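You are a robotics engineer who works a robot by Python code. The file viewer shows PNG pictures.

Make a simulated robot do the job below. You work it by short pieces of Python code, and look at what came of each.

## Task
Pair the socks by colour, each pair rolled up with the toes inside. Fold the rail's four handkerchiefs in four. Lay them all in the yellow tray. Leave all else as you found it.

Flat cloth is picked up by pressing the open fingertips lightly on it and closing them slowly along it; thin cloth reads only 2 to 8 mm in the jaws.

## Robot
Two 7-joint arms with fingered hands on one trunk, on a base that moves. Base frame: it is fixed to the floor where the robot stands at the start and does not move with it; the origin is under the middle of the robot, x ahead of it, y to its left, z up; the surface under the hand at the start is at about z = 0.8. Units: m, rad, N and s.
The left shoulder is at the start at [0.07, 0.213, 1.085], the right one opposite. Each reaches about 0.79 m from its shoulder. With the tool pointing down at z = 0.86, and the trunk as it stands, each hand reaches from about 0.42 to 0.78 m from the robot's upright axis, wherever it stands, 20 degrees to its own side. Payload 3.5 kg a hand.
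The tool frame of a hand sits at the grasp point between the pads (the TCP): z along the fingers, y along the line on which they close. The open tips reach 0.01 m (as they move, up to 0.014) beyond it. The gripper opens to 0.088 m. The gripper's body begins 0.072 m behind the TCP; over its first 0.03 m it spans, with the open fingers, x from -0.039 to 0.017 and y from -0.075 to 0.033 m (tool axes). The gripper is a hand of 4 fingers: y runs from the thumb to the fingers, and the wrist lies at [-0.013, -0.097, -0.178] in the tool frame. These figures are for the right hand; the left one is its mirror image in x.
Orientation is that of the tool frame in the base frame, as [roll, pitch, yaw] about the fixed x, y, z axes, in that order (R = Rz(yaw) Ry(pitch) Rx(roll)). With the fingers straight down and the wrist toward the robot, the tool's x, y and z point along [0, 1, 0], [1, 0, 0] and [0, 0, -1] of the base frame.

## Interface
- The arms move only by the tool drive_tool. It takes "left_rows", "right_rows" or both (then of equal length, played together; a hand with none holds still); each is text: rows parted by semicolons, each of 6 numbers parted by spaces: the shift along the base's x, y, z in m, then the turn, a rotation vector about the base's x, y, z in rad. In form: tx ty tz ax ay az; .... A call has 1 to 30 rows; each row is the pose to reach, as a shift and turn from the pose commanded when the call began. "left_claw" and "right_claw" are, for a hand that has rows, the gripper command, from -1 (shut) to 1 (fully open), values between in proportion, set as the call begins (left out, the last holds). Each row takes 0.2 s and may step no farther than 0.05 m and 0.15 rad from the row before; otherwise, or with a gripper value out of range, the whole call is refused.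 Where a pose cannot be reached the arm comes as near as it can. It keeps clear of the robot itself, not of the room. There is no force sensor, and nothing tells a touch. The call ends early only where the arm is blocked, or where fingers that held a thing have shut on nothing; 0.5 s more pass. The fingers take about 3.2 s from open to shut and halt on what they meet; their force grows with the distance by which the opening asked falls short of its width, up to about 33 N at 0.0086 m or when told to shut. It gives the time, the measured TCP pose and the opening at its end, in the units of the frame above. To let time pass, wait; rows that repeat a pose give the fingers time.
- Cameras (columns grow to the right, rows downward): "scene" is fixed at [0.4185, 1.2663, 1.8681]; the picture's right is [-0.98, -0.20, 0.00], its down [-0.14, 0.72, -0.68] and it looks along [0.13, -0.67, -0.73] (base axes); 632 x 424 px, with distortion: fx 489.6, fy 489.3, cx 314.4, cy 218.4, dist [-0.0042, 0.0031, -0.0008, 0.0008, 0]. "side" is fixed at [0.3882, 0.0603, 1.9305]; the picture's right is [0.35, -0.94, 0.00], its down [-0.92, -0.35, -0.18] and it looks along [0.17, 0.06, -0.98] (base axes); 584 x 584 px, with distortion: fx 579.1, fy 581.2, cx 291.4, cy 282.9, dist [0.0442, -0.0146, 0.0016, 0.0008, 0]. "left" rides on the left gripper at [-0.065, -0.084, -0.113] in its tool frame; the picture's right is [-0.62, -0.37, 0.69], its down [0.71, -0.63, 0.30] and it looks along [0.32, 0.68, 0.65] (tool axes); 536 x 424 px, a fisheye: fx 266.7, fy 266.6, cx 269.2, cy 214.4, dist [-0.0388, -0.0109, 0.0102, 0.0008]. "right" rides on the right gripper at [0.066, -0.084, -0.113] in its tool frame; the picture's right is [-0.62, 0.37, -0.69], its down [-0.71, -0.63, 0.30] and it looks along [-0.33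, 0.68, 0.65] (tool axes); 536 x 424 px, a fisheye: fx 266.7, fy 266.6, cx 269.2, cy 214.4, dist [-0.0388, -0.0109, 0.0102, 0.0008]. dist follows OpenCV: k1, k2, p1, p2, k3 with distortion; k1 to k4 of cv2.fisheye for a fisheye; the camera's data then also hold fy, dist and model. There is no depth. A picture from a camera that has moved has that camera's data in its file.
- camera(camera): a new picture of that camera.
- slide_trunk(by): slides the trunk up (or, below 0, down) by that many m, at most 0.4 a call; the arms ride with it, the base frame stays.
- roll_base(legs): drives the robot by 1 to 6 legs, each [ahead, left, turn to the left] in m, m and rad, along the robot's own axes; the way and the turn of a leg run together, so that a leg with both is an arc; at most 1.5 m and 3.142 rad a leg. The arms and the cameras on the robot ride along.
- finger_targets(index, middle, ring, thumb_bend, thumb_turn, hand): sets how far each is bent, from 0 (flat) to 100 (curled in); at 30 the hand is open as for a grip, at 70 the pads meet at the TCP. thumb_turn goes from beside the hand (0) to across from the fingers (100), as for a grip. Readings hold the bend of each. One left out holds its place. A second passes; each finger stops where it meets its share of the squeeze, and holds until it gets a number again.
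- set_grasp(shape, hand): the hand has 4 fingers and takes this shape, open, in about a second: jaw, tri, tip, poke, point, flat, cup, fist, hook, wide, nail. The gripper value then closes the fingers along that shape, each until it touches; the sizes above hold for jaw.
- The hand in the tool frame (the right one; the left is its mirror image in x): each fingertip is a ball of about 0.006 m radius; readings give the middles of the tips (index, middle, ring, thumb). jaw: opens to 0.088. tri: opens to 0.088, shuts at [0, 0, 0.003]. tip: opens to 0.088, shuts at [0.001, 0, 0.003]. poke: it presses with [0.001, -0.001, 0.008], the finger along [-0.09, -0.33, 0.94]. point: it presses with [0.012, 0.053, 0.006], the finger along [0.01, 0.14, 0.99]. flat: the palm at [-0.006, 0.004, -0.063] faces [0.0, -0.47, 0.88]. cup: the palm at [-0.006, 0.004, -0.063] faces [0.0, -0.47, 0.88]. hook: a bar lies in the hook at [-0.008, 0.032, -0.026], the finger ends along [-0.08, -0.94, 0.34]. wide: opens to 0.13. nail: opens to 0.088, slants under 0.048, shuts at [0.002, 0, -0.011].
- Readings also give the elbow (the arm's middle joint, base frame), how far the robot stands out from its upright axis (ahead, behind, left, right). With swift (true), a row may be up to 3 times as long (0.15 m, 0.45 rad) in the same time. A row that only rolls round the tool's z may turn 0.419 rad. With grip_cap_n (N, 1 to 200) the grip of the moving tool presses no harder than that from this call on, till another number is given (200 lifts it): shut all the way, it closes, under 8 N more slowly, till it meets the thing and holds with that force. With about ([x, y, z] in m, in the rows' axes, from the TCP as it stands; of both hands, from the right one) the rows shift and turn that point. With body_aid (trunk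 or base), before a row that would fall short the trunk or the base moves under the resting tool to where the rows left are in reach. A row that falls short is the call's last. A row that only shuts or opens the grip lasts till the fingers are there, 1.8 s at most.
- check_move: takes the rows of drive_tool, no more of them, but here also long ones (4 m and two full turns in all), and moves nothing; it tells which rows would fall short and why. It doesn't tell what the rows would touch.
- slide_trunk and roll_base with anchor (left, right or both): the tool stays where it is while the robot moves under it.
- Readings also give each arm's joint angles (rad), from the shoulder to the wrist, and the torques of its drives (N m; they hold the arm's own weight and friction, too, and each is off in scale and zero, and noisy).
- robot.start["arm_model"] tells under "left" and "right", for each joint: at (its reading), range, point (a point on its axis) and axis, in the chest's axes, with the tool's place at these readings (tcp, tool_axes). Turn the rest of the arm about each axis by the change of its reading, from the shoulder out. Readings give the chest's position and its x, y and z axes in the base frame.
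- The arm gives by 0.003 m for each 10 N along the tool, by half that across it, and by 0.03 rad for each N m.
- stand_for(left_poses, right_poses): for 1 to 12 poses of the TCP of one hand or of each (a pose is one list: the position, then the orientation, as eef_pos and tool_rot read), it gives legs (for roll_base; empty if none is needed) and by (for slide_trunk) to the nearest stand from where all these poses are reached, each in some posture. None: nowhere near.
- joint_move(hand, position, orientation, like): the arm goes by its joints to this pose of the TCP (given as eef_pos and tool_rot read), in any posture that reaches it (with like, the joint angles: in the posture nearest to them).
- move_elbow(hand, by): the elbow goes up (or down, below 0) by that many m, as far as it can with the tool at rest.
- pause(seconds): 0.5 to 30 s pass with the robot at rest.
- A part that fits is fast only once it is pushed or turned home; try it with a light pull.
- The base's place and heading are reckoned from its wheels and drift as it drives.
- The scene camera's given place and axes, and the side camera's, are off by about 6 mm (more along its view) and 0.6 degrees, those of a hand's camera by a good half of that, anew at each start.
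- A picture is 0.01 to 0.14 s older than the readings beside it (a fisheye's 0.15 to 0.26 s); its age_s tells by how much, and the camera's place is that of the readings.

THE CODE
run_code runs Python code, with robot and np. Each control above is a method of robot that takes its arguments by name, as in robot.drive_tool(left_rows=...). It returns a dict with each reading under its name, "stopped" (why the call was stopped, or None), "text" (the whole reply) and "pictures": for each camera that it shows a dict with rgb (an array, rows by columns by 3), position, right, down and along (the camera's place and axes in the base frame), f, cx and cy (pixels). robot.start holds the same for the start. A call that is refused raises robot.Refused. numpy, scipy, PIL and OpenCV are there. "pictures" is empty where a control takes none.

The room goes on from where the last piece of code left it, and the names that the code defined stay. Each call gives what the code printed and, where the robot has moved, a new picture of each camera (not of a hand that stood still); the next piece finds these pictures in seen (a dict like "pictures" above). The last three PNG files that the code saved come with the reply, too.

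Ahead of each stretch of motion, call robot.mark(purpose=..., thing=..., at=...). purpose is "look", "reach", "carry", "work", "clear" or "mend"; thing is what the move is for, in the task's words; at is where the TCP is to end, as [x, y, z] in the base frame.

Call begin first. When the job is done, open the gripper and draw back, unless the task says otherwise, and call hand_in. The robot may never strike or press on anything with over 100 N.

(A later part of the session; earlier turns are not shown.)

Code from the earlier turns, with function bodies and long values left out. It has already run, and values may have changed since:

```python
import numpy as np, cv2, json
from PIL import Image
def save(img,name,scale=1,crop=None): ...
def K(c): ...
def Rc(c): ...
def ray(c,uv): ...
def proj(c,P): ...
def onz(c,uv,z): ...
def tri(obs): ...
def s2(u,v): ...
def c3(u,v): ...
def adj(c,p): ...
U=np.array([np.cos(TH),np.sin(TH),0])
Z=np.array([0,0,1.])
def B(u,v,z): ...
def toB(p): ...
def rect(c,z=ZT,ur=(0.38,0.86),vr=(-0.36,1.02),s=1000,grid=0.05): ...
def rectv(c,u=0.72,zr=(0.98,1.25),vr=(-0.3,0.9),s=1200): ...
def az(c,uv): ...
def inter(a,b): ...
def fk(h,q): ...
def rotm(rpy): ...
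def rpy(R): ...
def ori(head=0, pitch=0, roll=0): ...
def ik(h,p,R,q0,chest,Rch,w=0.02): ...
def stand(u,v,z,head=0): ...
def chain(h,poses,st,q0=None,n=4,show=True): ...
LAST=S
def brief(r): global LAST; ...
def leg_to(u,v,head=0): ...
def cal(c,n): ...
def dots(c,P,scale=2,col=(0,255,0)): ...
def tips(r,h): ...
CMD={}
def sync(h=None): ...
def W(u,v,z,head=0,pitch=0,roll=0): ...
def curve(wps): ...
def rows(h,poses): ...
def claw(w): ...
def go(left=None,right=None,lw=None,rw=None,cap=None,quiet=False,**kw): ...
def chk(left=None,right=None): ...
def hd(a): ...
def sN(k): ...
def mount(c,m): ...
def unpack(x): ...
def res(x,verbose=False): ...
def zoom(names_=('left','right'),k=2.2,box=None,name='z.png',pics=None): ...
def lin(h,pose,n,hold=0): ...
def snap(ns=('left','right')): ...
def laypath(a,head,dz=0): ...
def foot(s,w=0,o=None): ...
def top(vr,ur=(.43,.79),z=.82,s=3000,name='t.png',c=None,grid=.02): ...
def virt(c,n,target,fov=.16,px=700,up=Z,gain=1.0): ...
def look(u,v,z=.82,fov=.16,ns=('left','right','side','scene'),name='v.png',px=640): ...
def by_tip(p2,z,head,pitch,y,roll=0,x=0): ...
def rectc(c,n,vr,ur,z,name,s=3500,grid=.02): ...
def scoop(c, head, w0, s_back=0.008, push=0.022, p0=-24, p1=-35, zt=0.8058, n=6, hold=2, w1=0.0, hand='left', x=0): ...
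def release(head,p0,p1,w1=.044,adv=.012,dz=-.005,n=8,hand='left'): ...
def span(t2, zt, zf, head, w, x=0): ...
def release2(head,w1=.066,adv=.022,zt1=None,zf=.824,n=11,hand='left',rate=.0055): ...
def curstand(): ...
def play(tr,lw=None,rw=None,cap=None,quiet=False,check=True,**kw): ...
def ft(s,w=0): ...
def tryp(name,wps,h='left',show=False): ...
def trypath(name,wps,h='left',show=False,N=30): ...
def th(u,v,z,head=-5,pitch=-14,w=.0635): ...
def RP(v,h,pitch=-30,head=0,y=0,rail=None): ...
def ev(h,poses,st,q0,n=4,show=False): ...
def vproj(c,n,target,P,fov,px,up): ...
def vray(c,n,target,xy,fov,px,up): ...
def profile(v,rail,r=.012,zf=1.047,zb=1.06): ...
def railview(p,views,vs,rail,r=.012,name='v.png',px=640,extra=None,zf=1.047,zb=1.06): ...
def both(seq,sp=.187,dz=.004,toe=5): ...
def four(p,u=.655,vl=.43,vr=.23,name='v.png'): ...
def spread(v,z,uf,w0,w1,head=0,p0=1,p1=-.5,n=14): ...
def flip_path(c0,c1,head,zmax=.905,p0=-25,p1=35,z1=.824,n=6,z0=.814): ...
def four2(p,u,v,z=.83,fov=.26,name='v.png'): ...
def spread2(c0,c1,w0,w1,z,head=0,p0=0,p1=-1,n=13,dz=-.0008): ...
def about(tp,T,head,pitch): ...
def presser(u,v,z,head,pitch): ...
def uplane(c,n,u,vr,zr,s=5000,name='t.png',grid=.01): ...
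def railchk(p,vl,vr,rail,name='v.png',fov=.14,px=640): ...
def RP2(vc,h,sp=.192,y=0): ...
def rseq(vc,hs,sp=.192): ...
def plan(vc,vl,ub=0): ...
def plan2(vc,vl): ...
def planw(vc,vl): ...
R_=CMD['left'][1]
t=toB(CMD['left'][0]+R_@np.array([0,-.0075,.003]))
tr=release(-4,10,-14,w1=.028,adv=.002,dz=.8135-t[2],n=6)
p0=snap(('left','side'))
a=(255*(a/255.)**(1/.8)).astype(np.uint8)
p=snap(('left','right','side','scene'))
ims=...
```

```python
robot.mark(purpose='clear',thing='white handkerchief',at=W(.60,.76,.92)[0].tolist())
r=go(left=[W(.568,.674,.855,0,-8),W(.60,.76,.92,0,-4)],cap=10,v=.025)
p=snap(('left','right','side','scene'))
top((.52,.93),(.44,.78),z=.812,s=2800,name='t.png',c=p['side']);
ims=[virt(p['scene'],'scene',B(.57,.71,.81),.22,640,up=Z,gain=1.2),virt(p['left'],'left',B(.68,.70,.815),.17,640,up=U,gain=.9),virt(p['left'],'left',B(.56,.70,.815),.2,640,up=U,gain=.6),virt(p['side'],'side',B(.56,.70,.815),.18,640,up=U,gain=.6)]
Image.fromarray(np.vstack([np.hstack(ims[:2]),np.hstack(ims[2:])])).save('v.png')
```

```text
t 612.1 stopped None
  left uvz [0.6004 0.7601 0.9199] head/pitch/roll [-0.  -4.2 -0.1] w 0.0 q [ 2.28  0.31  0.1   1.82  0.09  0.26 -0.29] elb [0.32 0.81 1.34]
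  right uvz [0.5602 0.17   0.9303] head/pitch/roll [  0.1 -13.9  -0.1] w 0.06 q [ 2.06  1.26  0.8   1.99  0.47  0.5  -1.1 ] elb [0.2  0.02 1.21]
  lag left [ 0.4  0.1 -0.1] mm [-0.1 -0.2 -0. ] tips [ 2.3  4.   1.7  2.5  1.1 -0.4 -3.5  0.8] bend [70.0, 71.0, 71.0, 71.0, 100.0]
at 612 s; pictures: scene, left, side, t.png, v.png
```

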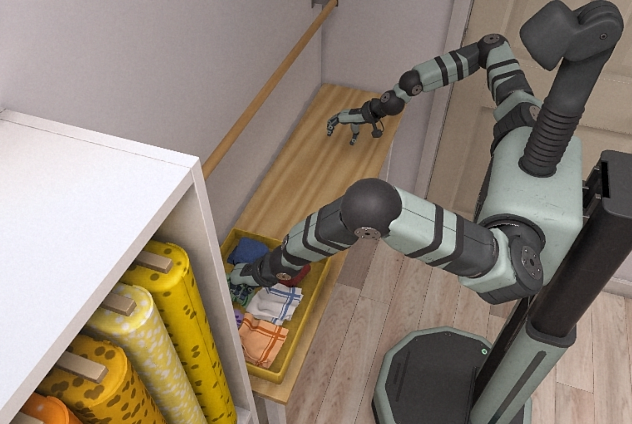

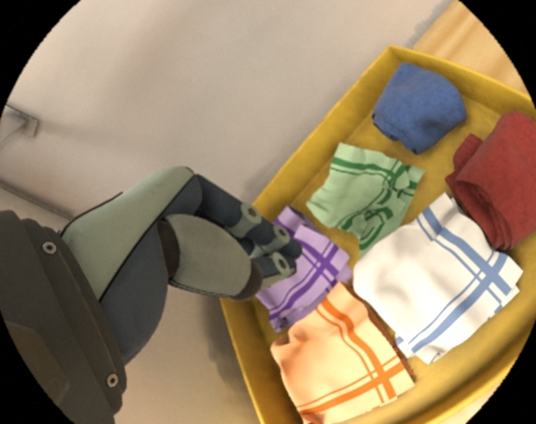

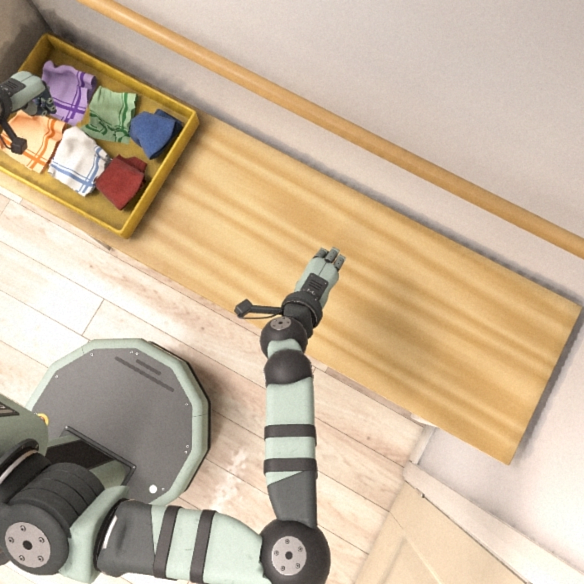

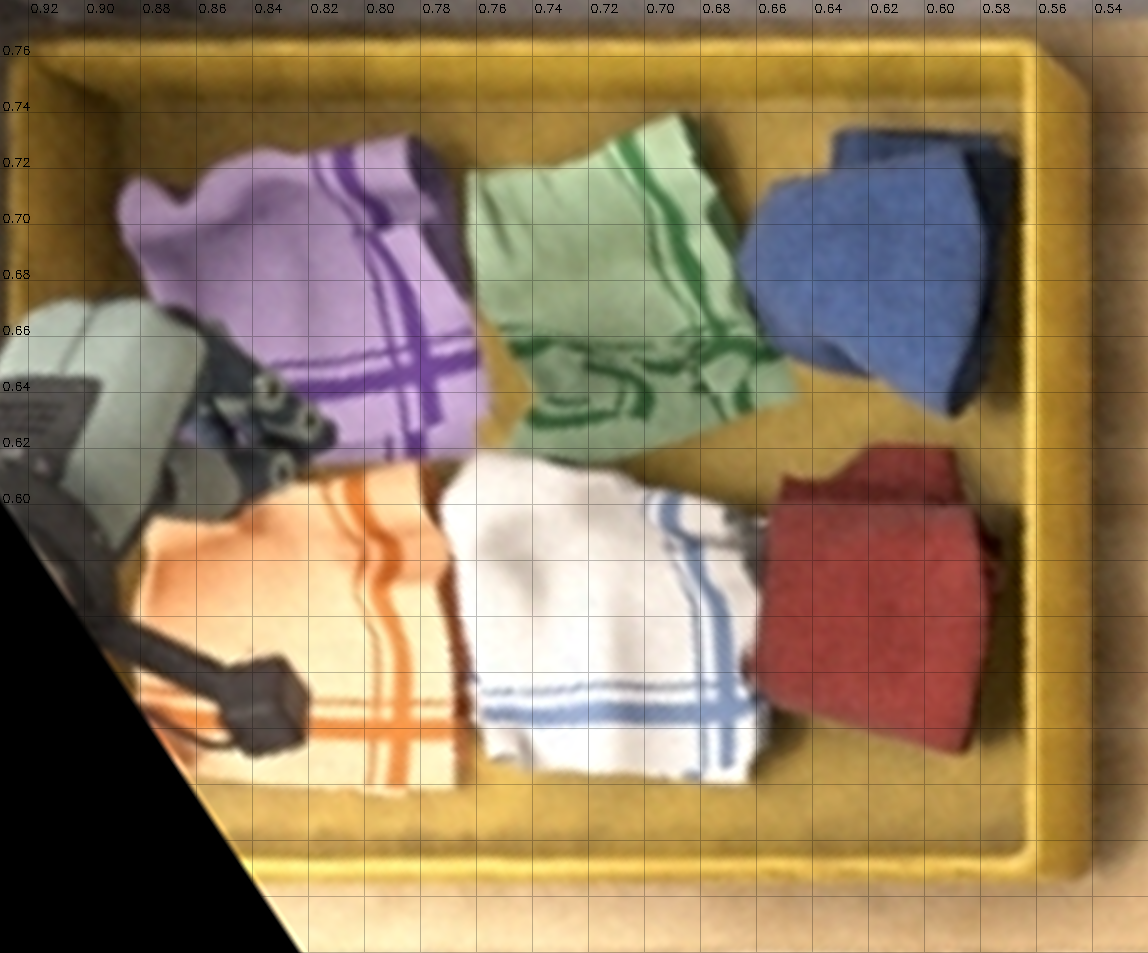

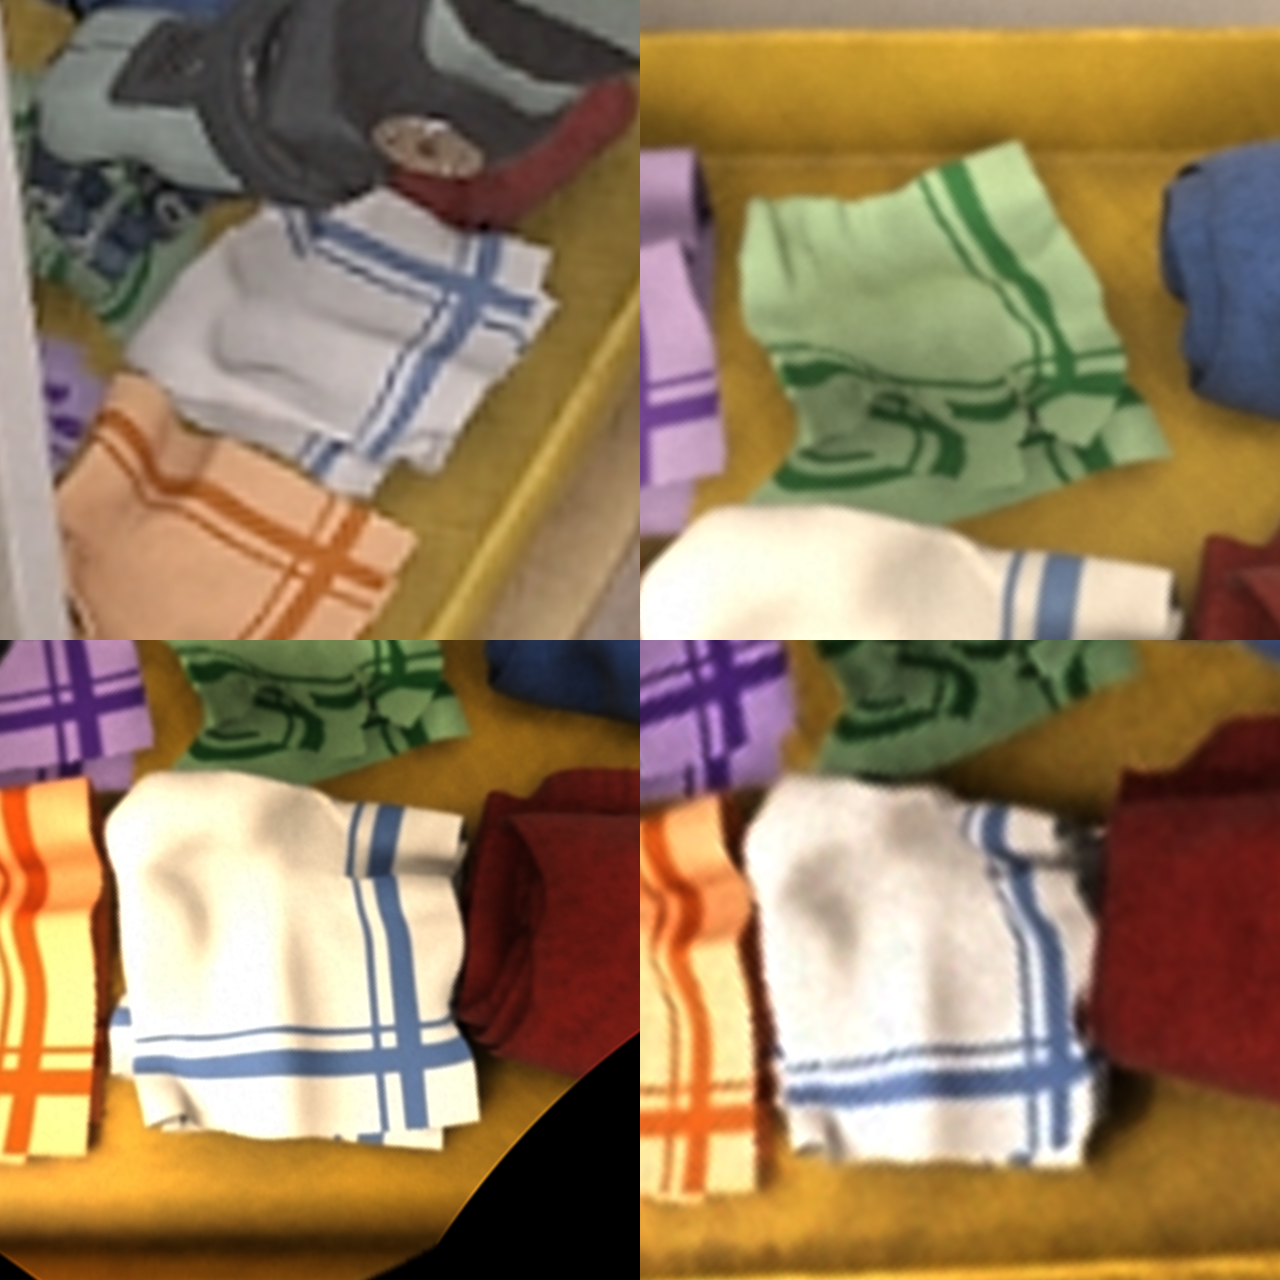

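```python
Lp=[W(.65,.745,.86,-55,-8),W(.648,.742,.818,-55,-8),W(.705,.75,.86,-55,-8),W(.705,.75,.818,-55,-8)]
for hr in (25,45):
    Rp=[W(.58,.45,.95,15,-10),W(.635,.70,.87,hr,-8),W(.637,.703,.818,hr,-8),W(.645,.665,.818,hr,-8),W(.715,.70,.818,hr,-8),W(.72,.665,.818,hr,-8)]
    trypath('R now %d'%hr,Rp,'right')
    for (ub,vb) in [(.02,.506),(.05,.58),(.06,.64),(.08,.62)]:
        st=stand(ub,vb,1.174,0)
        print(hr,(ub,vb),'R',ev('right',Rp,st,LAST['right_joint angles'])[0])
for (ub,vb) in [(.02,.506),(.05,.58),(.06,.64),(.08,.62)]:
    print((ub,vb),'L',ev('left',Lp,stand(ub,vb,1.174,0),LAST['left_joint angles'],show=(vb==.58))[0])
a=virt(p['left'],'left',B(.65,.70,.818),.12,900,up=U,gain=1.3)
Image.fromarray(a).save('v.png')
```

```text
R now 25 : right hand would fall short: row 11, 12, 13, 14, 15, 16, 17, 18, 21, 22, 23, 24, 25, 26, 27, 28, 29, 30 (row 11: the arm would meet the robot's body; short by 0.005 m and 0.0 rad; no clear posture rea
25 (0.02, 0.506) R err 0.067 margin [0.68 0.03 0.03 0.06 0.03 0.03] elbow v 0.20..0.42 z 1.06..1.26 u<0.35
25 (0.05, 0.58) R err 0.011 margin [0.47 0.27 0.22 0.33 0.03 0.07] elbow v 0.20..0.50 z 1.10..1.26 u<0.41
25 (0.06, 0.64) R err 0.000 margin [0.42 0.48 0.43 0.53 0.29 0.39] elbow v 0.21..0.48 z 1.13..1.25 u<0.42
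25 (0.08, 0.62) R err 0.000 margin [0.34 0.43 0.38 0.49 0.27 0.37] elbow v 0.19..0.47 z 1.14..1.25 u<0.44
R now 45 : right hand would fall short: row 12, 13, 14, 15, 16, 17, 21, 22, 23, 24, 25, 26, 27, 28, 29, 30 (row 12: joint 2 at its end (1 is at the shoulder); short by 0.007 m and 0.0 rad; no clear posture reach
45 (0.02, 0.506) R err 0.072 margin [0.68 0.03 0.03 0.03 0.03 0.04] elbow v 0.20..0.43 z 1.08..1.26 u<0.35
45 (0.05, 0.58) R err 0.023 margin [0.47 0.37 0.31 0.42 0.05 0.09] elbow v 0.20..0.48 z 1.06..1.26 u<0.41
45 (0.06, 0.64) R err 0.000 margin [0.42 0.57 0.52 0.61 0.32 0.41] elbow v 0.21..0.47 z 1.12..1.25 u<0.42
45 (0.08, 0.62) R err 0.000 margin [0.34 0.54 0.49 0.59 0.33 0.43] elbow v 0.19..0.45 z 1.13..1.25 u<0.44
(0.02, 0.506) L err 0.015 margin [0.81 0.76 0.16 0.3 ] elbow v 0.77..0.84 z 1.07..1.19 u<0.37
left [0.65  0.745 0.86 ] err 0.0002 [ 1.87  0.32  0.11  1.27 -0.56 -0.26 -1.02] elbow [0.39 0.88 1.23] wrist [0.59 0.85 1.02]
left [0.648 0.742 0.818] err 0.0000 [ 1.74  0.31  0.14  1.18 -0.57 -0.24 -1.04] elbow [0.4  0.88 1.19] wrist [0.59 0.85 0.98]
left [0.705 0.75  0.86 ] err 0.0002 [ 1.67  0.29  0.23  0.83 -0.55 -0.5  -0.91] elbow [0.4  0.87 1.18] wrist [0.65 0.86 1.02]
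left [0.705 0.75  0.818] err 0.0001 [ 1.51  0.28  0.29  0.67 -0.56 -0.52 -0.93] elbow [0.4  0.87 1.13] wrist [0.65 0.86 0.98]
(0.05, 0.58) L err 0.000 margin [0.72 0.71 0.7  0.63] elbow v 0.87..0.88 z 1.13..1.23 u<0.40
(0.06, 0.64) L err 0.000 margin [0.61 0.6  0.59 0.58] elbow v 0.90..0.91 z 1.15..1.24 u<0.42
(0.08, 0.62) L err 0.000 margin [0.66 0.65 0.64 0.64] elbow v 0.90..0.90 z 1.18..1.25 u<0.44
at 612 s; pictures: scene, side, v.png
```

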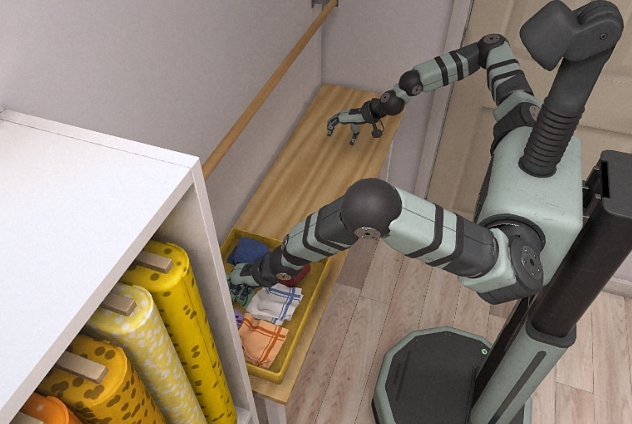

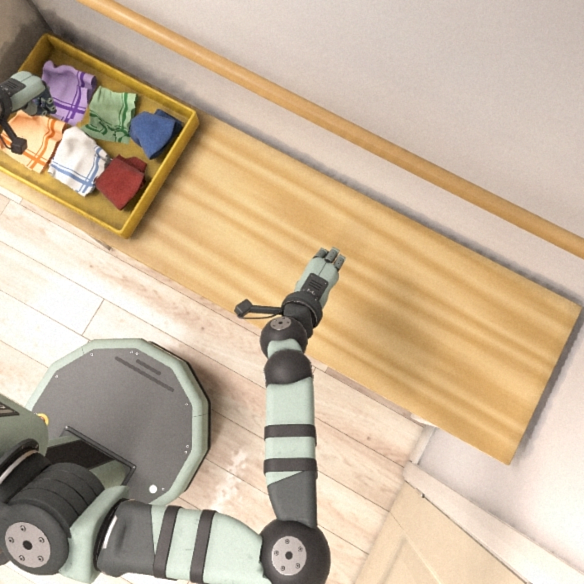

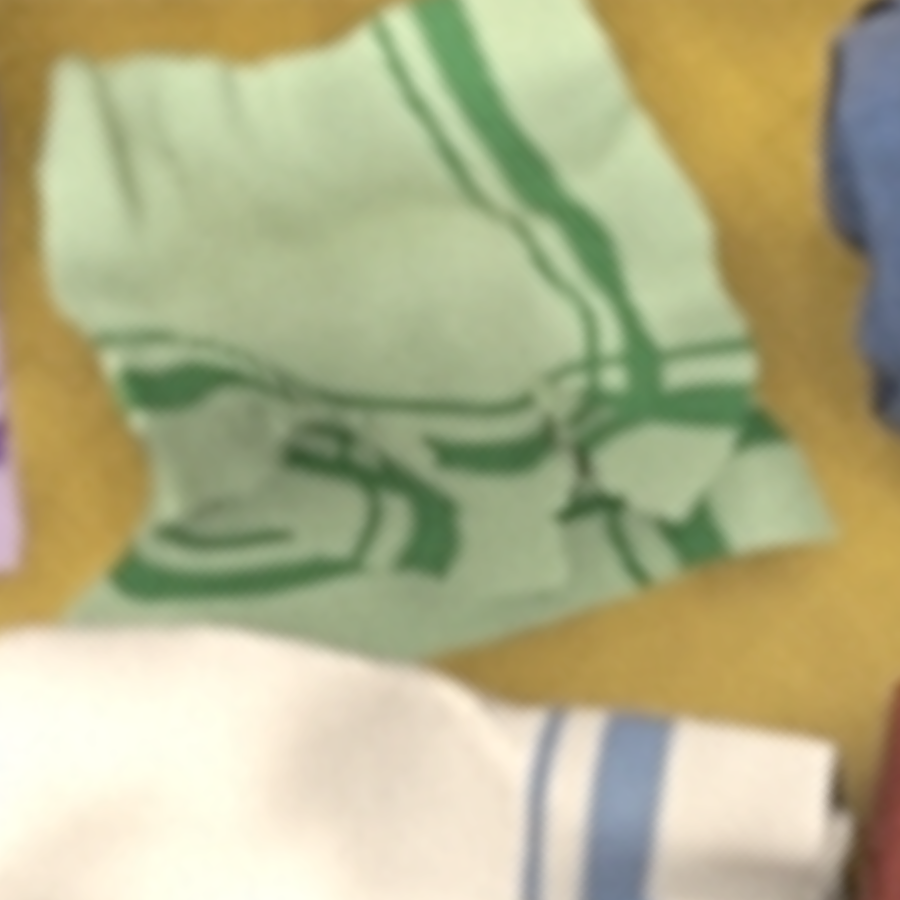

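```python
robot.mark(purpose='mend',thing='green handkerchief',at=W(.648,.742,.82)[0].tolist())
r=robot.roll_base(legs=[leg_to(.06,.63,0)],anchor='left'); brief(r); sync()
r=robot.set_grasp(shape='poke',hand='left'); r=robot.set_grasp(shape='poke',hand='right'); brief(r); sync()
print(np.round(r['left_fingertips'],4)); print(np.round(r['right_fingertips'],4))
p=snap(('left','right','side','scene'))
a=rect(cal(p['left'],'left'),z=.812,ur=(.58,.78),vr=(.60,.82),s=3600,grid=.01)
b=rect(cal(p['side'],'side'),z=.812,ur=(.58,.78),vr=(.60,.82),s=3600,grid=.01)
Image.fromarray(np.hstack([a,b])).save('t.png')
Image.fromarray(virt(p['scene'],'scene',CMD['right'][0]+.05*Z,.25,700,up=Z,gain=1.5)).save('v.png')
```

```text
t 615.5 stopped None
  left uvz [0.5992 0.7564 0.9205] head/pitch/roll [ 0.2 -4.1  0. ] w 0.0 q [2.29 0.04 0.36 1.96 0.38 0.37 0.1 ] elb [0.37 0.85 1.35]
  right uvz [0.5996 0.2926 0.9299] head/pitch/roll [  0.4 -13.9  -0.1] w 0.06 q [ 2.05  1.26  0.8   1.99  0.46  0.5  -1.1 ] elb [0.24 0.14 1.21]
t 618.7 stopped None
  left uvz [0.5995 0.7567 0.9202] head/pitch/roll [ 0.2 -4.1 -0.1] w 0.0 q [2.29 0.04 0.36 1.96 0.38 0.37 0.1 ] elb [0.37 0.85 1.35]
  right uvz [0.5995 0.2931 0.9301] head/pitch/roll [  0.4 -13.9  -0.1] w 0.0 q [ 2.05  1.25  0.8   1.99  0.46  0.5  -1.1 ] elb [0.24 0.14 1.21]
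[[-0.0019  0.0006  0.0039]
 [ 0.0065 -0.0036 -0.0402]
 [ 0.02   -0.0061 -0.0462]
 [-0.0047 -0.0016 -0.0341]]
[[ 0.001   0.0062  0.0036]
 [-0.0069 -0.0031 -0.036 ]
 [-0.0209 -0.0065 -0.0426]
 [ 0.0088  0.0015 -0.0334]]
at 619 s; pictures: scene, right, side, t.png, v.png
```

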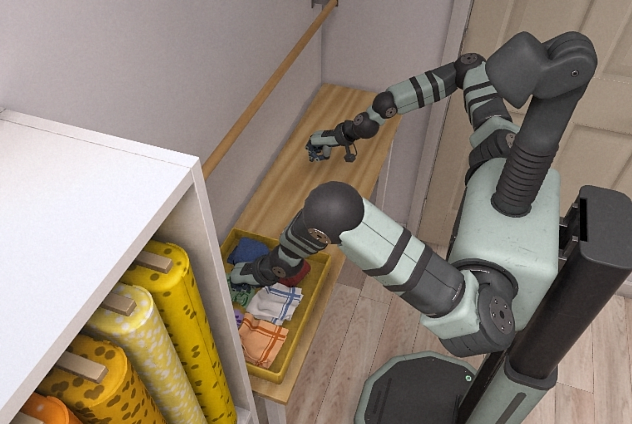

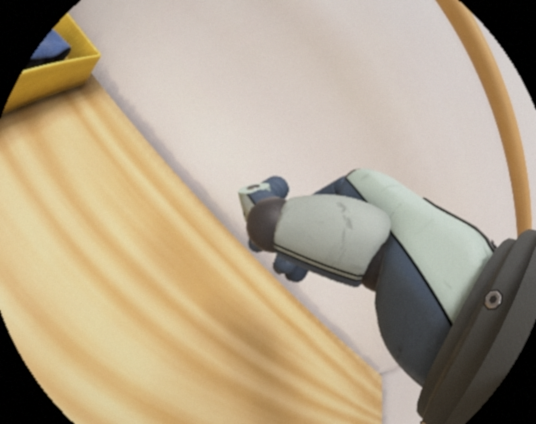

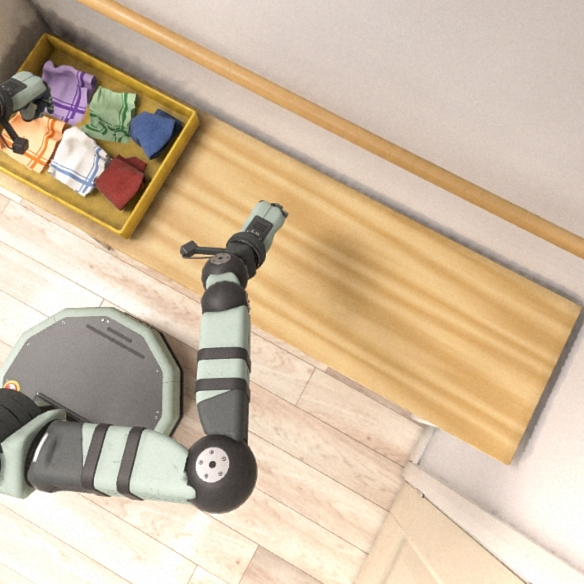

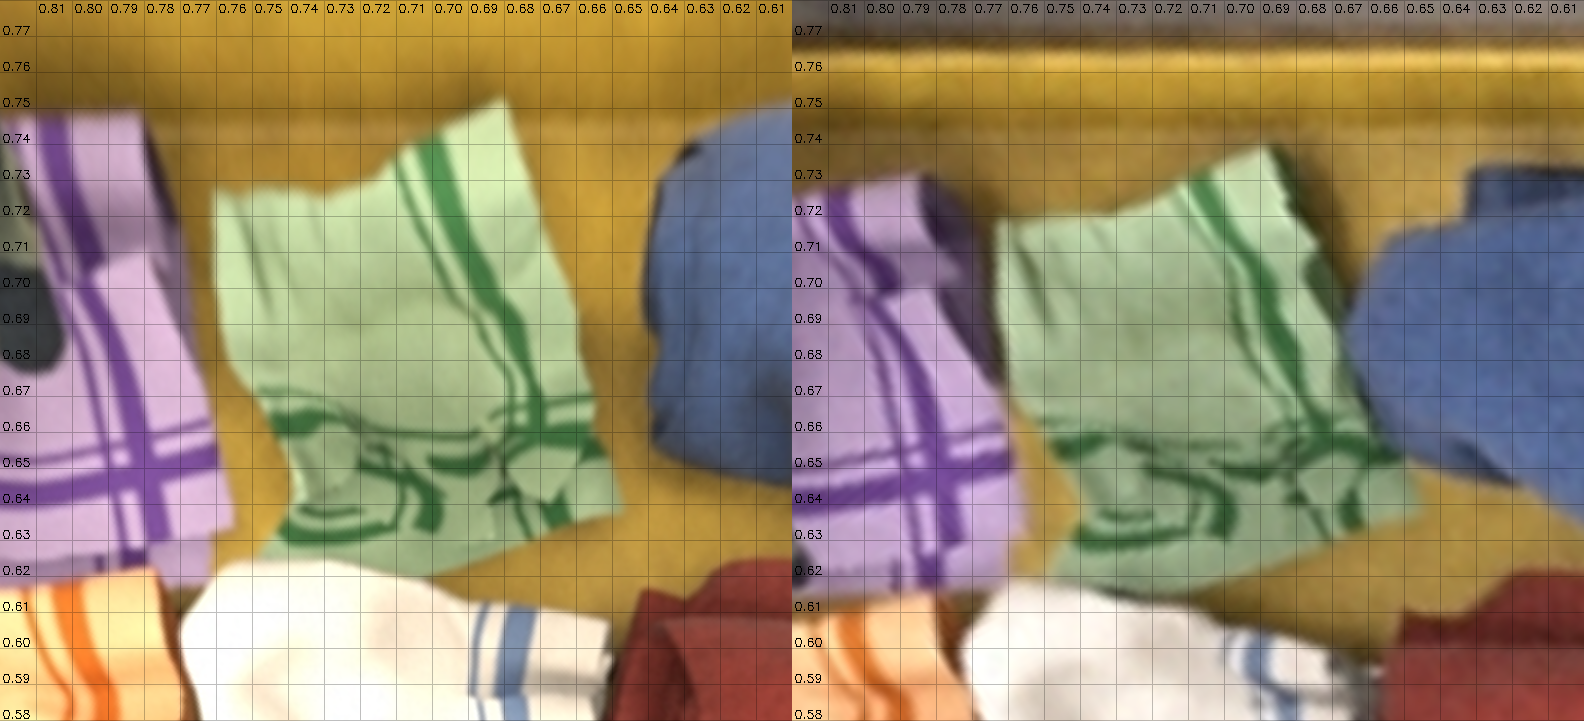

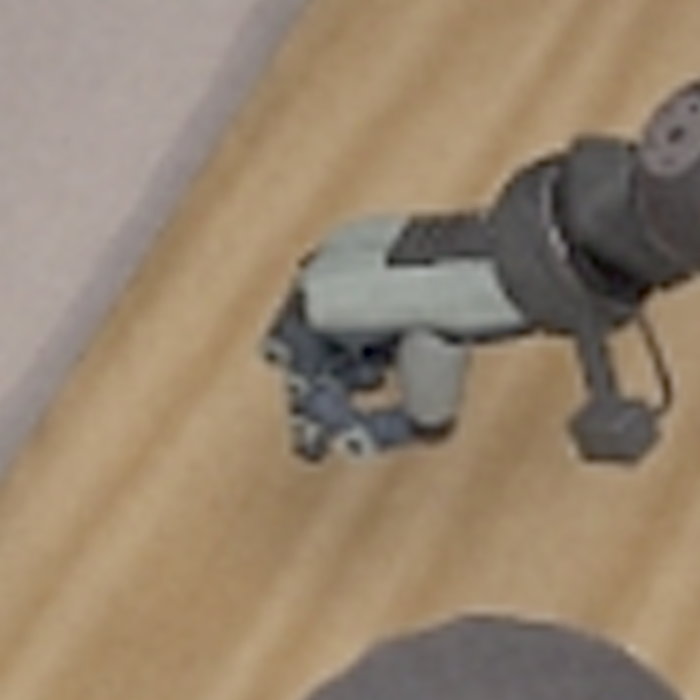

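```python
def PL(u,v,z,hd_=-55,pt=-20): return by_tip((u,v),z,hd_,pt,0.0,x=-.002)
def PR(u,v,z,hd_=12,pt=-15): return by_tip((u,v),z,hd_,pt,.003,x=.001)
Lw=[PL(.63,.76,.90,-30,-12),PL(.652,.748,.865),PL(.656,.742,.842)]
Rw=[PR(.61,.52,.95,8,-14),PR(.63,.65,.905),PR(.637,.690,.845)]
trypath('L',Lw,'left',show=True);trypath('R',Rw,'right',show=True)
tr=plan({'left':Lw,'right':Rw})
idx=np.unique(np.linspace(0,len(tr['left'])-1,25).round().astype(int))
print(robot.check_move(left_rows=rows('left',[tr['left'][i] for i in idx]),right_rows=rows('right',[tr['right'][i] for i in idx]))['text'][:300])
r=play(tr)
for h in ('left','right'): print(h,np.round(toB(tips(r,h)),4))
p=snap(('left','right','side','scene'))
four2(p,.655,.71,.825,.17)
```

```text
L : every row is in reach
left [0.63  0.762 0.903] err 0.0001 [ 2.14  0.26  0.16  1.8  -0.29  0.31 -0.75] elbow [0.39 0.91 1.31] wrist [0.52 0.84 1.06]
left [0.653 0.75  0.868] err 0.0001 [ 1.84  0.34  0.14  1.38 -0.72 -0.07 -1.09] elbow [0.41 0.93 1.22] wrist [0.58 0.88 1.  ]
left [0.657 0.744 0.845] err 0.0001 [ 1.76  0.32  0.17  1.3  -0.72 -0.07 -1.09] elbow [0.41 0.93 1.2 ] wrist [0.58 0.88 0.98]
R : every row is in reach
right [0.607 0.519 0.952] err 0.0002 [ 1.97  0.56  1.    2.01  0.81  0.68 -0.4 ] elbow [0.38 0.28 1.26] wrist [0.47 0.49 1.1 ]
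right [0.627 0.648 0.907] err 0.0000 [ 1.78  0.15  1.06  1.67  0.8   0.71 -0.35] elbow [0.42 0.4  1.22] wrist [0.49 0.61 1.05]
right [0.634 0.688 0.847] err 0.0000 [ 1.63 -0.01  1.    1.44  0.68  0.73 -0.41] elbow [0.43 0.44 1.18] wrist [0.5  0.65 0.99]
every row is in reach
left fingertips at the last pose, as now bent (base frame): [[0.754, 0.642, 0.842], [0.754, 0.662, 0.881], [0.764, 0.673, 0.886], [0.744, 0.654, 0.876]]
right fingertips at the last pose, as now bent (base frame): [[0.731, 0.593, 0.845], [0.712, 0.584, 0.88], [0.709, 0.569, 0.8
STOPPED stopped in row 14 (left hand): the arm was blocked; the commanded pose is now the measured one
clock: 622.6
left_eef_pos: [0.7452, 0.6369, 0.8822]
left_tool_rot: [2.832, -0.002, 0.583]
left_gripper_width: 0.0
left_shape: poke
left_bend: [71.0, 93.0, 95.0, 100.0, 100.0]
left_fingertips: [[-0.0019, 0.0006, 0.0039], [0.0065, -0.0036, -0.0402], [0.02, -0.0061, -0.0462], [-0.0047, -0.0016, -0.0341]]
left_joint angles: [1.958, 0.288, 0.15, 1.557, -0.585, 0.089, -1.028]
left_joint torques: [15.18, -0.65, 2.56, -2.14, -0.78, 0.5, 0.02]
left_elbow: [0.528, 0.856, 1.2561]
right_eef_pos: [0.7011, 0.5217, 0.9267]
right_tool_rot: [2.886, 0.002, 1.616]
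right_gripper_width: 0.0
right_shape: poke
right
t 622.6 stopped stopped in row 14 (left hand): the arm was blocked; the commanded pose is now the measured one
  left uvz [0.648  0.7355 0.8822] head/pitch/roll [-48.5 -17.7   0.1] w 0.0 q [ 1.96  0.29  0.15  1.56 -0.58  0.09 -1.03] elb [0.4  0.92 1.26]
  right uvz [0.6206 0.6153 0.9267] head/pitch/roll [ 10.7 -14.6  -0.1] w 0.0 q [ 1.86  0.24  1.05  1.8   0.84  0.7  -0.3 ] elb [0.41 0.37 1.25]
Traceback (most recent call last):
  File "code207", line 9, in <module>
    r=play(tr)
  File "code52", line 9, in play
    r=_play(tr,lw,rw,cap,quiet,**kw)
RuntimeError: stopped
at 623 s; pictures: scene, right, left, side
```

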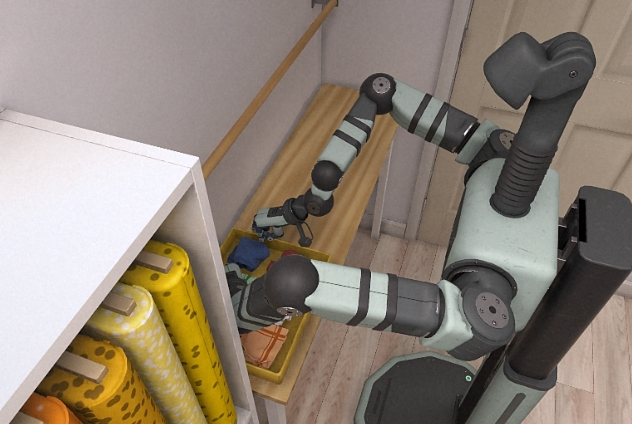

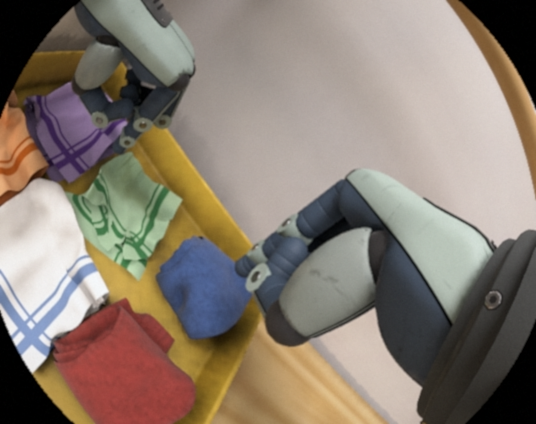

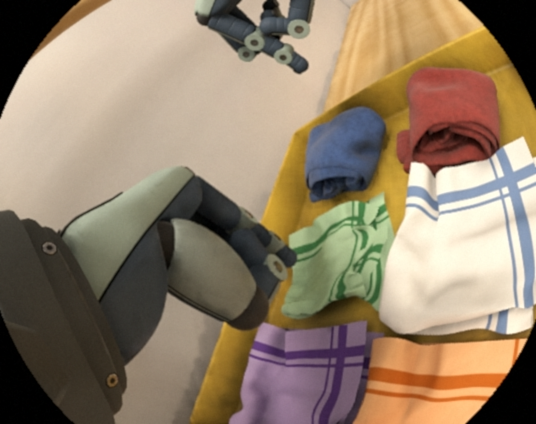

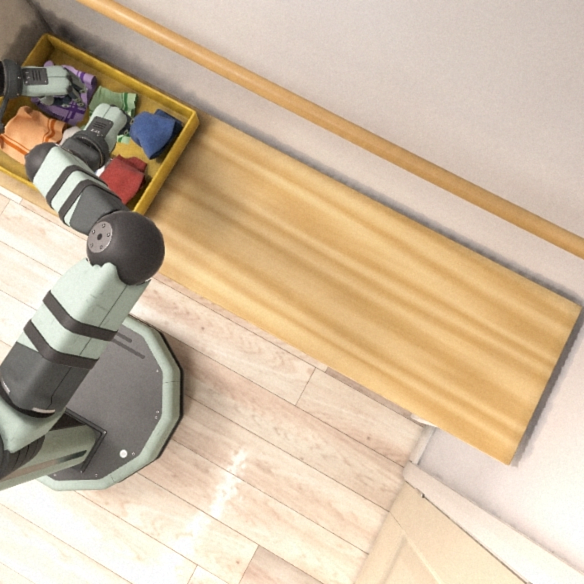

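```python
sync()
print(LAST['text'][:250]); print(LAST['left_joint torques'], toB(LAST['left_elbow']))
q=snap(('scene','side'))
s0=robot.start['pictures']['scene']['rgb'].astype(float); s1=q['scene']['rgb'].astype(float)
crop=lambda im: np.array(Image.fromarray(im.astype(np.uint8)[100:424,0:330]).resize((825,810),Image.BICUBIC))
Image.fromarray(np.hstack([crop(s0),crop(s1)])).save('v.png')
g0=cv2.cvtColor(s0.astype(np.uint8),cv2.COLOR_RGB2GRAY)[110:420,0:200].astype(np.float32); g1=cv2.cvtColor(s1.astype(np.uint8),cv2.COLOR_RGB2GRAY)[110:420,0:200].astype(np.float32)
print('shelf shift px',cv2.phaseCorrelate(g0,g1))
print(CMD['left'][0],LAST['left_eef_pos'])
chain('left',[CMD['left'],PL(.652,.748,.865)],curstand(),LAST['left_joint angles']);
```

```text
clock: 622.6
left_eef_pos: [0.7452, 0.6369, 0.8822]
left_tool_rot: [2.832, -0.002, 0.583]
left_gripper_width: 0.0
left_shape: poke
left_bend: [71.0, 93.0, 95.0, 100.0, 100.0]
left_fingertips: [[-0.0019, 0.0006, 0.0039], [0.0065, -0.0036, -0.0402], [0
[15.18, -0.65, 2.56, -2.14, -0.78, 0.5, 0.02] [0.4021 0.9219 1.2561]
shelf shift px ((-0.03060407691424416, 0.02456430932653575), 1.0000000255703927)
[0.7452 0.6369 0.8822] [0.7452, 0.6369, 0.8822]
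left [0.648 0.736 0.882] err 0.0000 [ 1.95  0.29  0.15  1.54 -0.59  0.08 -1.02] elbow [0.41 0.92 1.25] wrist [0.56 0.85 1.02]
left [0.653 0.75  0.868] err 0.0000 [ 1.84  0.34  0.14  1.38 -0.72 -0.07 -1.09] elbow [0.41 0.93 1.22] wrist [0.58 0.88 1.  ]
at 623 s; pictures: v.png
```

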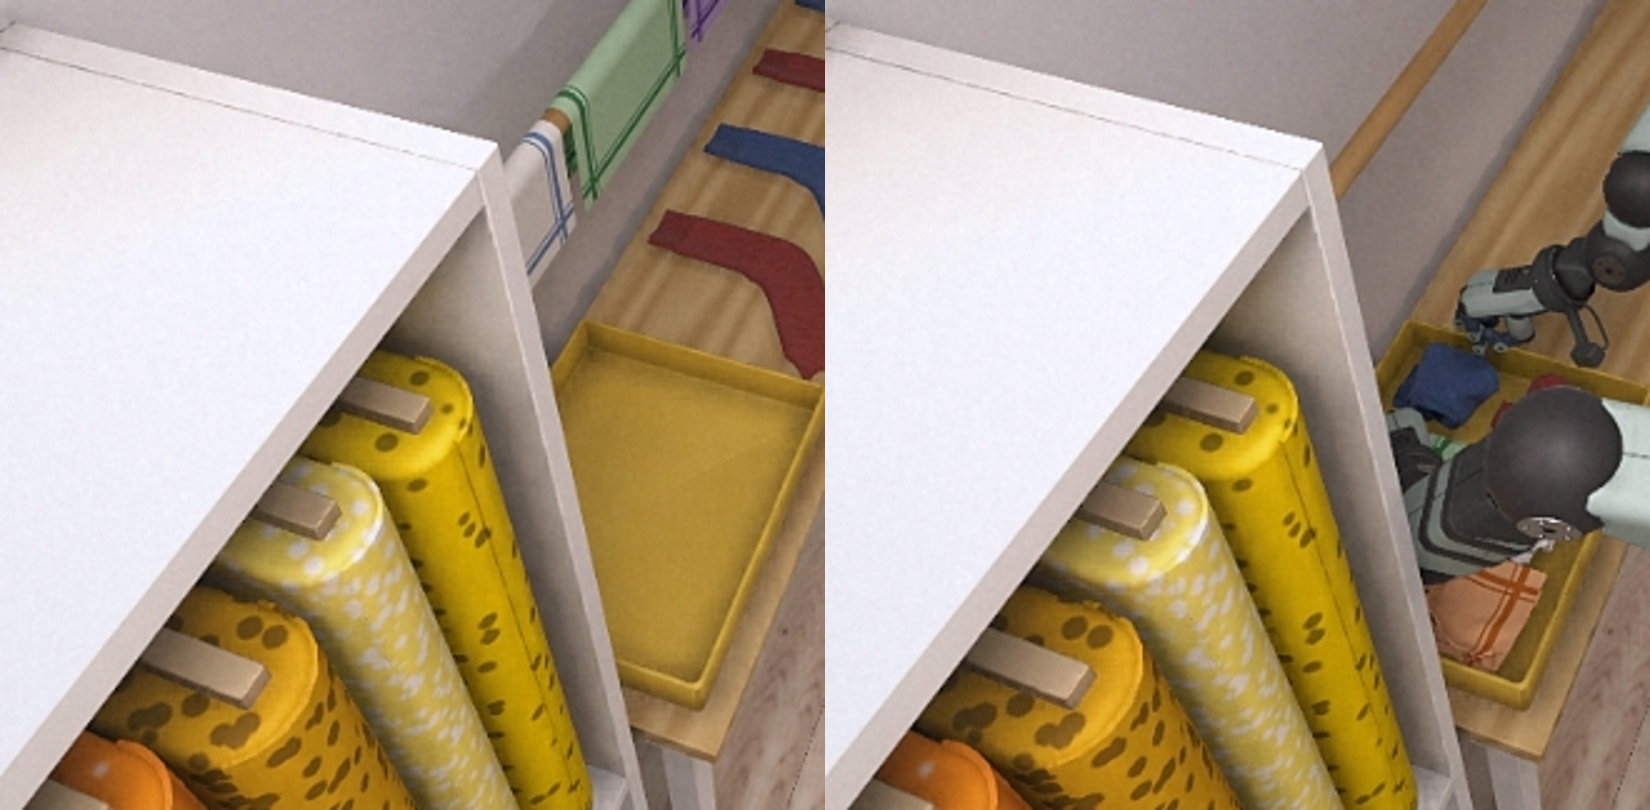

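```python
def chk2(Lw,Rw):
    tr=plan({'left':Lw,'right':Rw}); idx=np.unique(np.linspace(0,len(tr['left'])-1,20).round().astype(int))
    return robot.check_move(left_rows=rows('left',[tr['left'][i] for i in idx]),right_rows=rows('right',[tr['right'][i] for i in idx]))['text'].split('\n')[0][:170]
def fore(pose):
    o=chain('left',[pose],curstand(),LAST['left_joint angles'],show=False)[-1]
    return o
o=fore(PL(.66,.743,.815,-30,-12)); print([np.round(x,3) for x in o[2]])
for hl,pl,hr,pr in [(-28,-14,45,-15),(-28,-20,35,-18),(-20,-20,50,-18)]:
    for vr in (.735,.71,.70,.69,.68):
        print((hl,pl,hr,pr,vr),chk2([PL(.662,.743,.85,hl,pl),PL(.662,.743,.815,hl,pl)],[PR(.637,vr-.02,.87,hr,pr),PR(.637,vr,.815,hr,pr)]))
```

```text
[array([0.131, 0.773, 1.175]), array([0.131, 0.84 , 1.175]), array([0.214, 0.859, 1.197]), array([0.418, 0.895, 1.222]), array([0.525, 0.856, 1.029]), array([0.553, 0.822, 0.972]), array([0.589, 0.801, 0.936])]
(-28, -14, 45, -15, 0.735) every row is in reach
(-28, -14, 45, -15, 0.71) every row is in reach
(-28, -14, 45, -15, 0.7) every row is in reach
(-28, -14, 45, -15, 0.69) every row is in reach
(-28, -14, 45, -15, 0.68) every row is in reach
(-28, -20, 35, -18, 0.735) every row is in reach
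(-28, -20, 35, -18, 0.71) every row is in reach
(-28, -20, 35, -18, 0.7) every row is in reach
(-28, -20, 35, -18, 0.69) every row is in reach
(-28, -20, 35, -18, 0.68) every row is in reach
(-20, -20, 50, -18, 0.735) every row is in reach
(-20, -20, 50, -18, 0.71) every row is in reach
(-20, -20, 50, -18, 0.7) every row is in reach
(-20, -20, 50, -18, 0.69) every row is in reach
(-20, -20, 50, -18, 0.68) every row is in reach
at 623 s; pictures: scene, side
```

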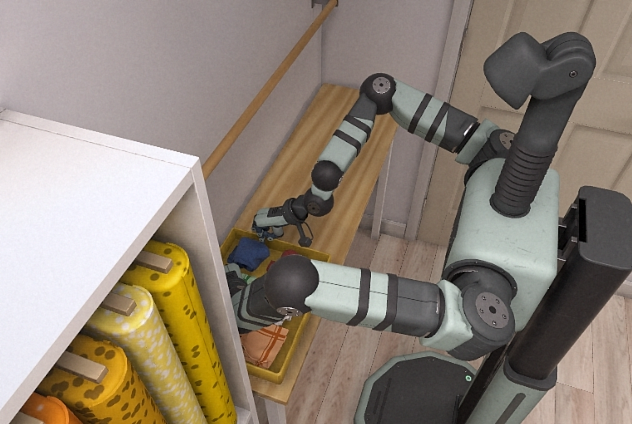

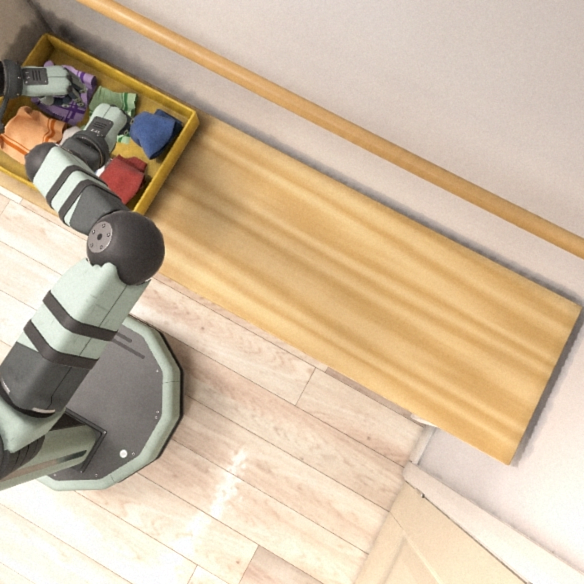

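```python
p=snap(('left','right','side','scene'))
top((.52,.93),(.44,.78),z=.812,s=2800,name='t.png',c=p['side'])
from PIL import Image
Image.fromarray(p['left']['rgb']).resize((1072,848)).save('l.png')
Image.fromarray(p['right']['rgb']).resize((1072,848)).save('r.png')
import inspect
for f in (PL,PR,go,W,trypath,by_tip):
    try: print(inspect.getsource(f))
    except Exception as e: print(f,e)
print(CMD)
```

```text
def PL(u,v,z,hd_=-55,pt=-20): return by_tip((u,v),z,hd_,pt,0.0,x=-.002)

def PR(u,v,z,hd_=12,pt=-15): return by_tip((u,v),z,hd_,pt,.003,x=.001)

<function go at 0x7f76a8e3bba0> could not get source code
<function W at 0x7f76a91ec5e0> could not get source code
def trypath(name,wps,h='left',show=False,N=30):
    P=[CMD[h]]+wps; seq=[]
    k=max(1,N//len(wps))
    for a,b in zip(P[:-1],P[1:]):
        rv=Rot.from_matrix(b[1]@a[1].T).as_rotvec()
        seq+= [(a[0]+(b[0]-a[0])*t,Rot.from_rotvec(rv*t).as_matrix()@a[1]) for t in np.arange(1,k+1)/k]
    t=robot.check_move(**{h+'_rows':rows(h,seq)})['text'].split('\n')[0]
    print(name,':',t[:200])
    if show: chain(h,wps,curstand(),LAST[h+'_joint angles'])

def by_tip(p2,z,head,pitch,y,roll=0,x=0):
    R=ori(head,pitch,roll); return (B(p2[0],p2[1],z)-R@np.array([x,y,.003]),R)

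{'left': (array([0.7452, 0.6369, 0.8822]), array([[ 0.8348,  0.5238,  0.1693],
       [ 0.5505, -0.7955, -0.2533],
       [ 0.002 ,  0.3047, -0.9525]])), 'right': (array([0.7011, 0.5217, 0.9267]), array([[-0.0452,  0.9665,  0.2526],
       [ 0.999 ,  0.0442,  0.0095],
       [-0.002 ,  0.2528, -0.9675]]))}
at 623 s; pictures: t.png, l.png, r.png
```

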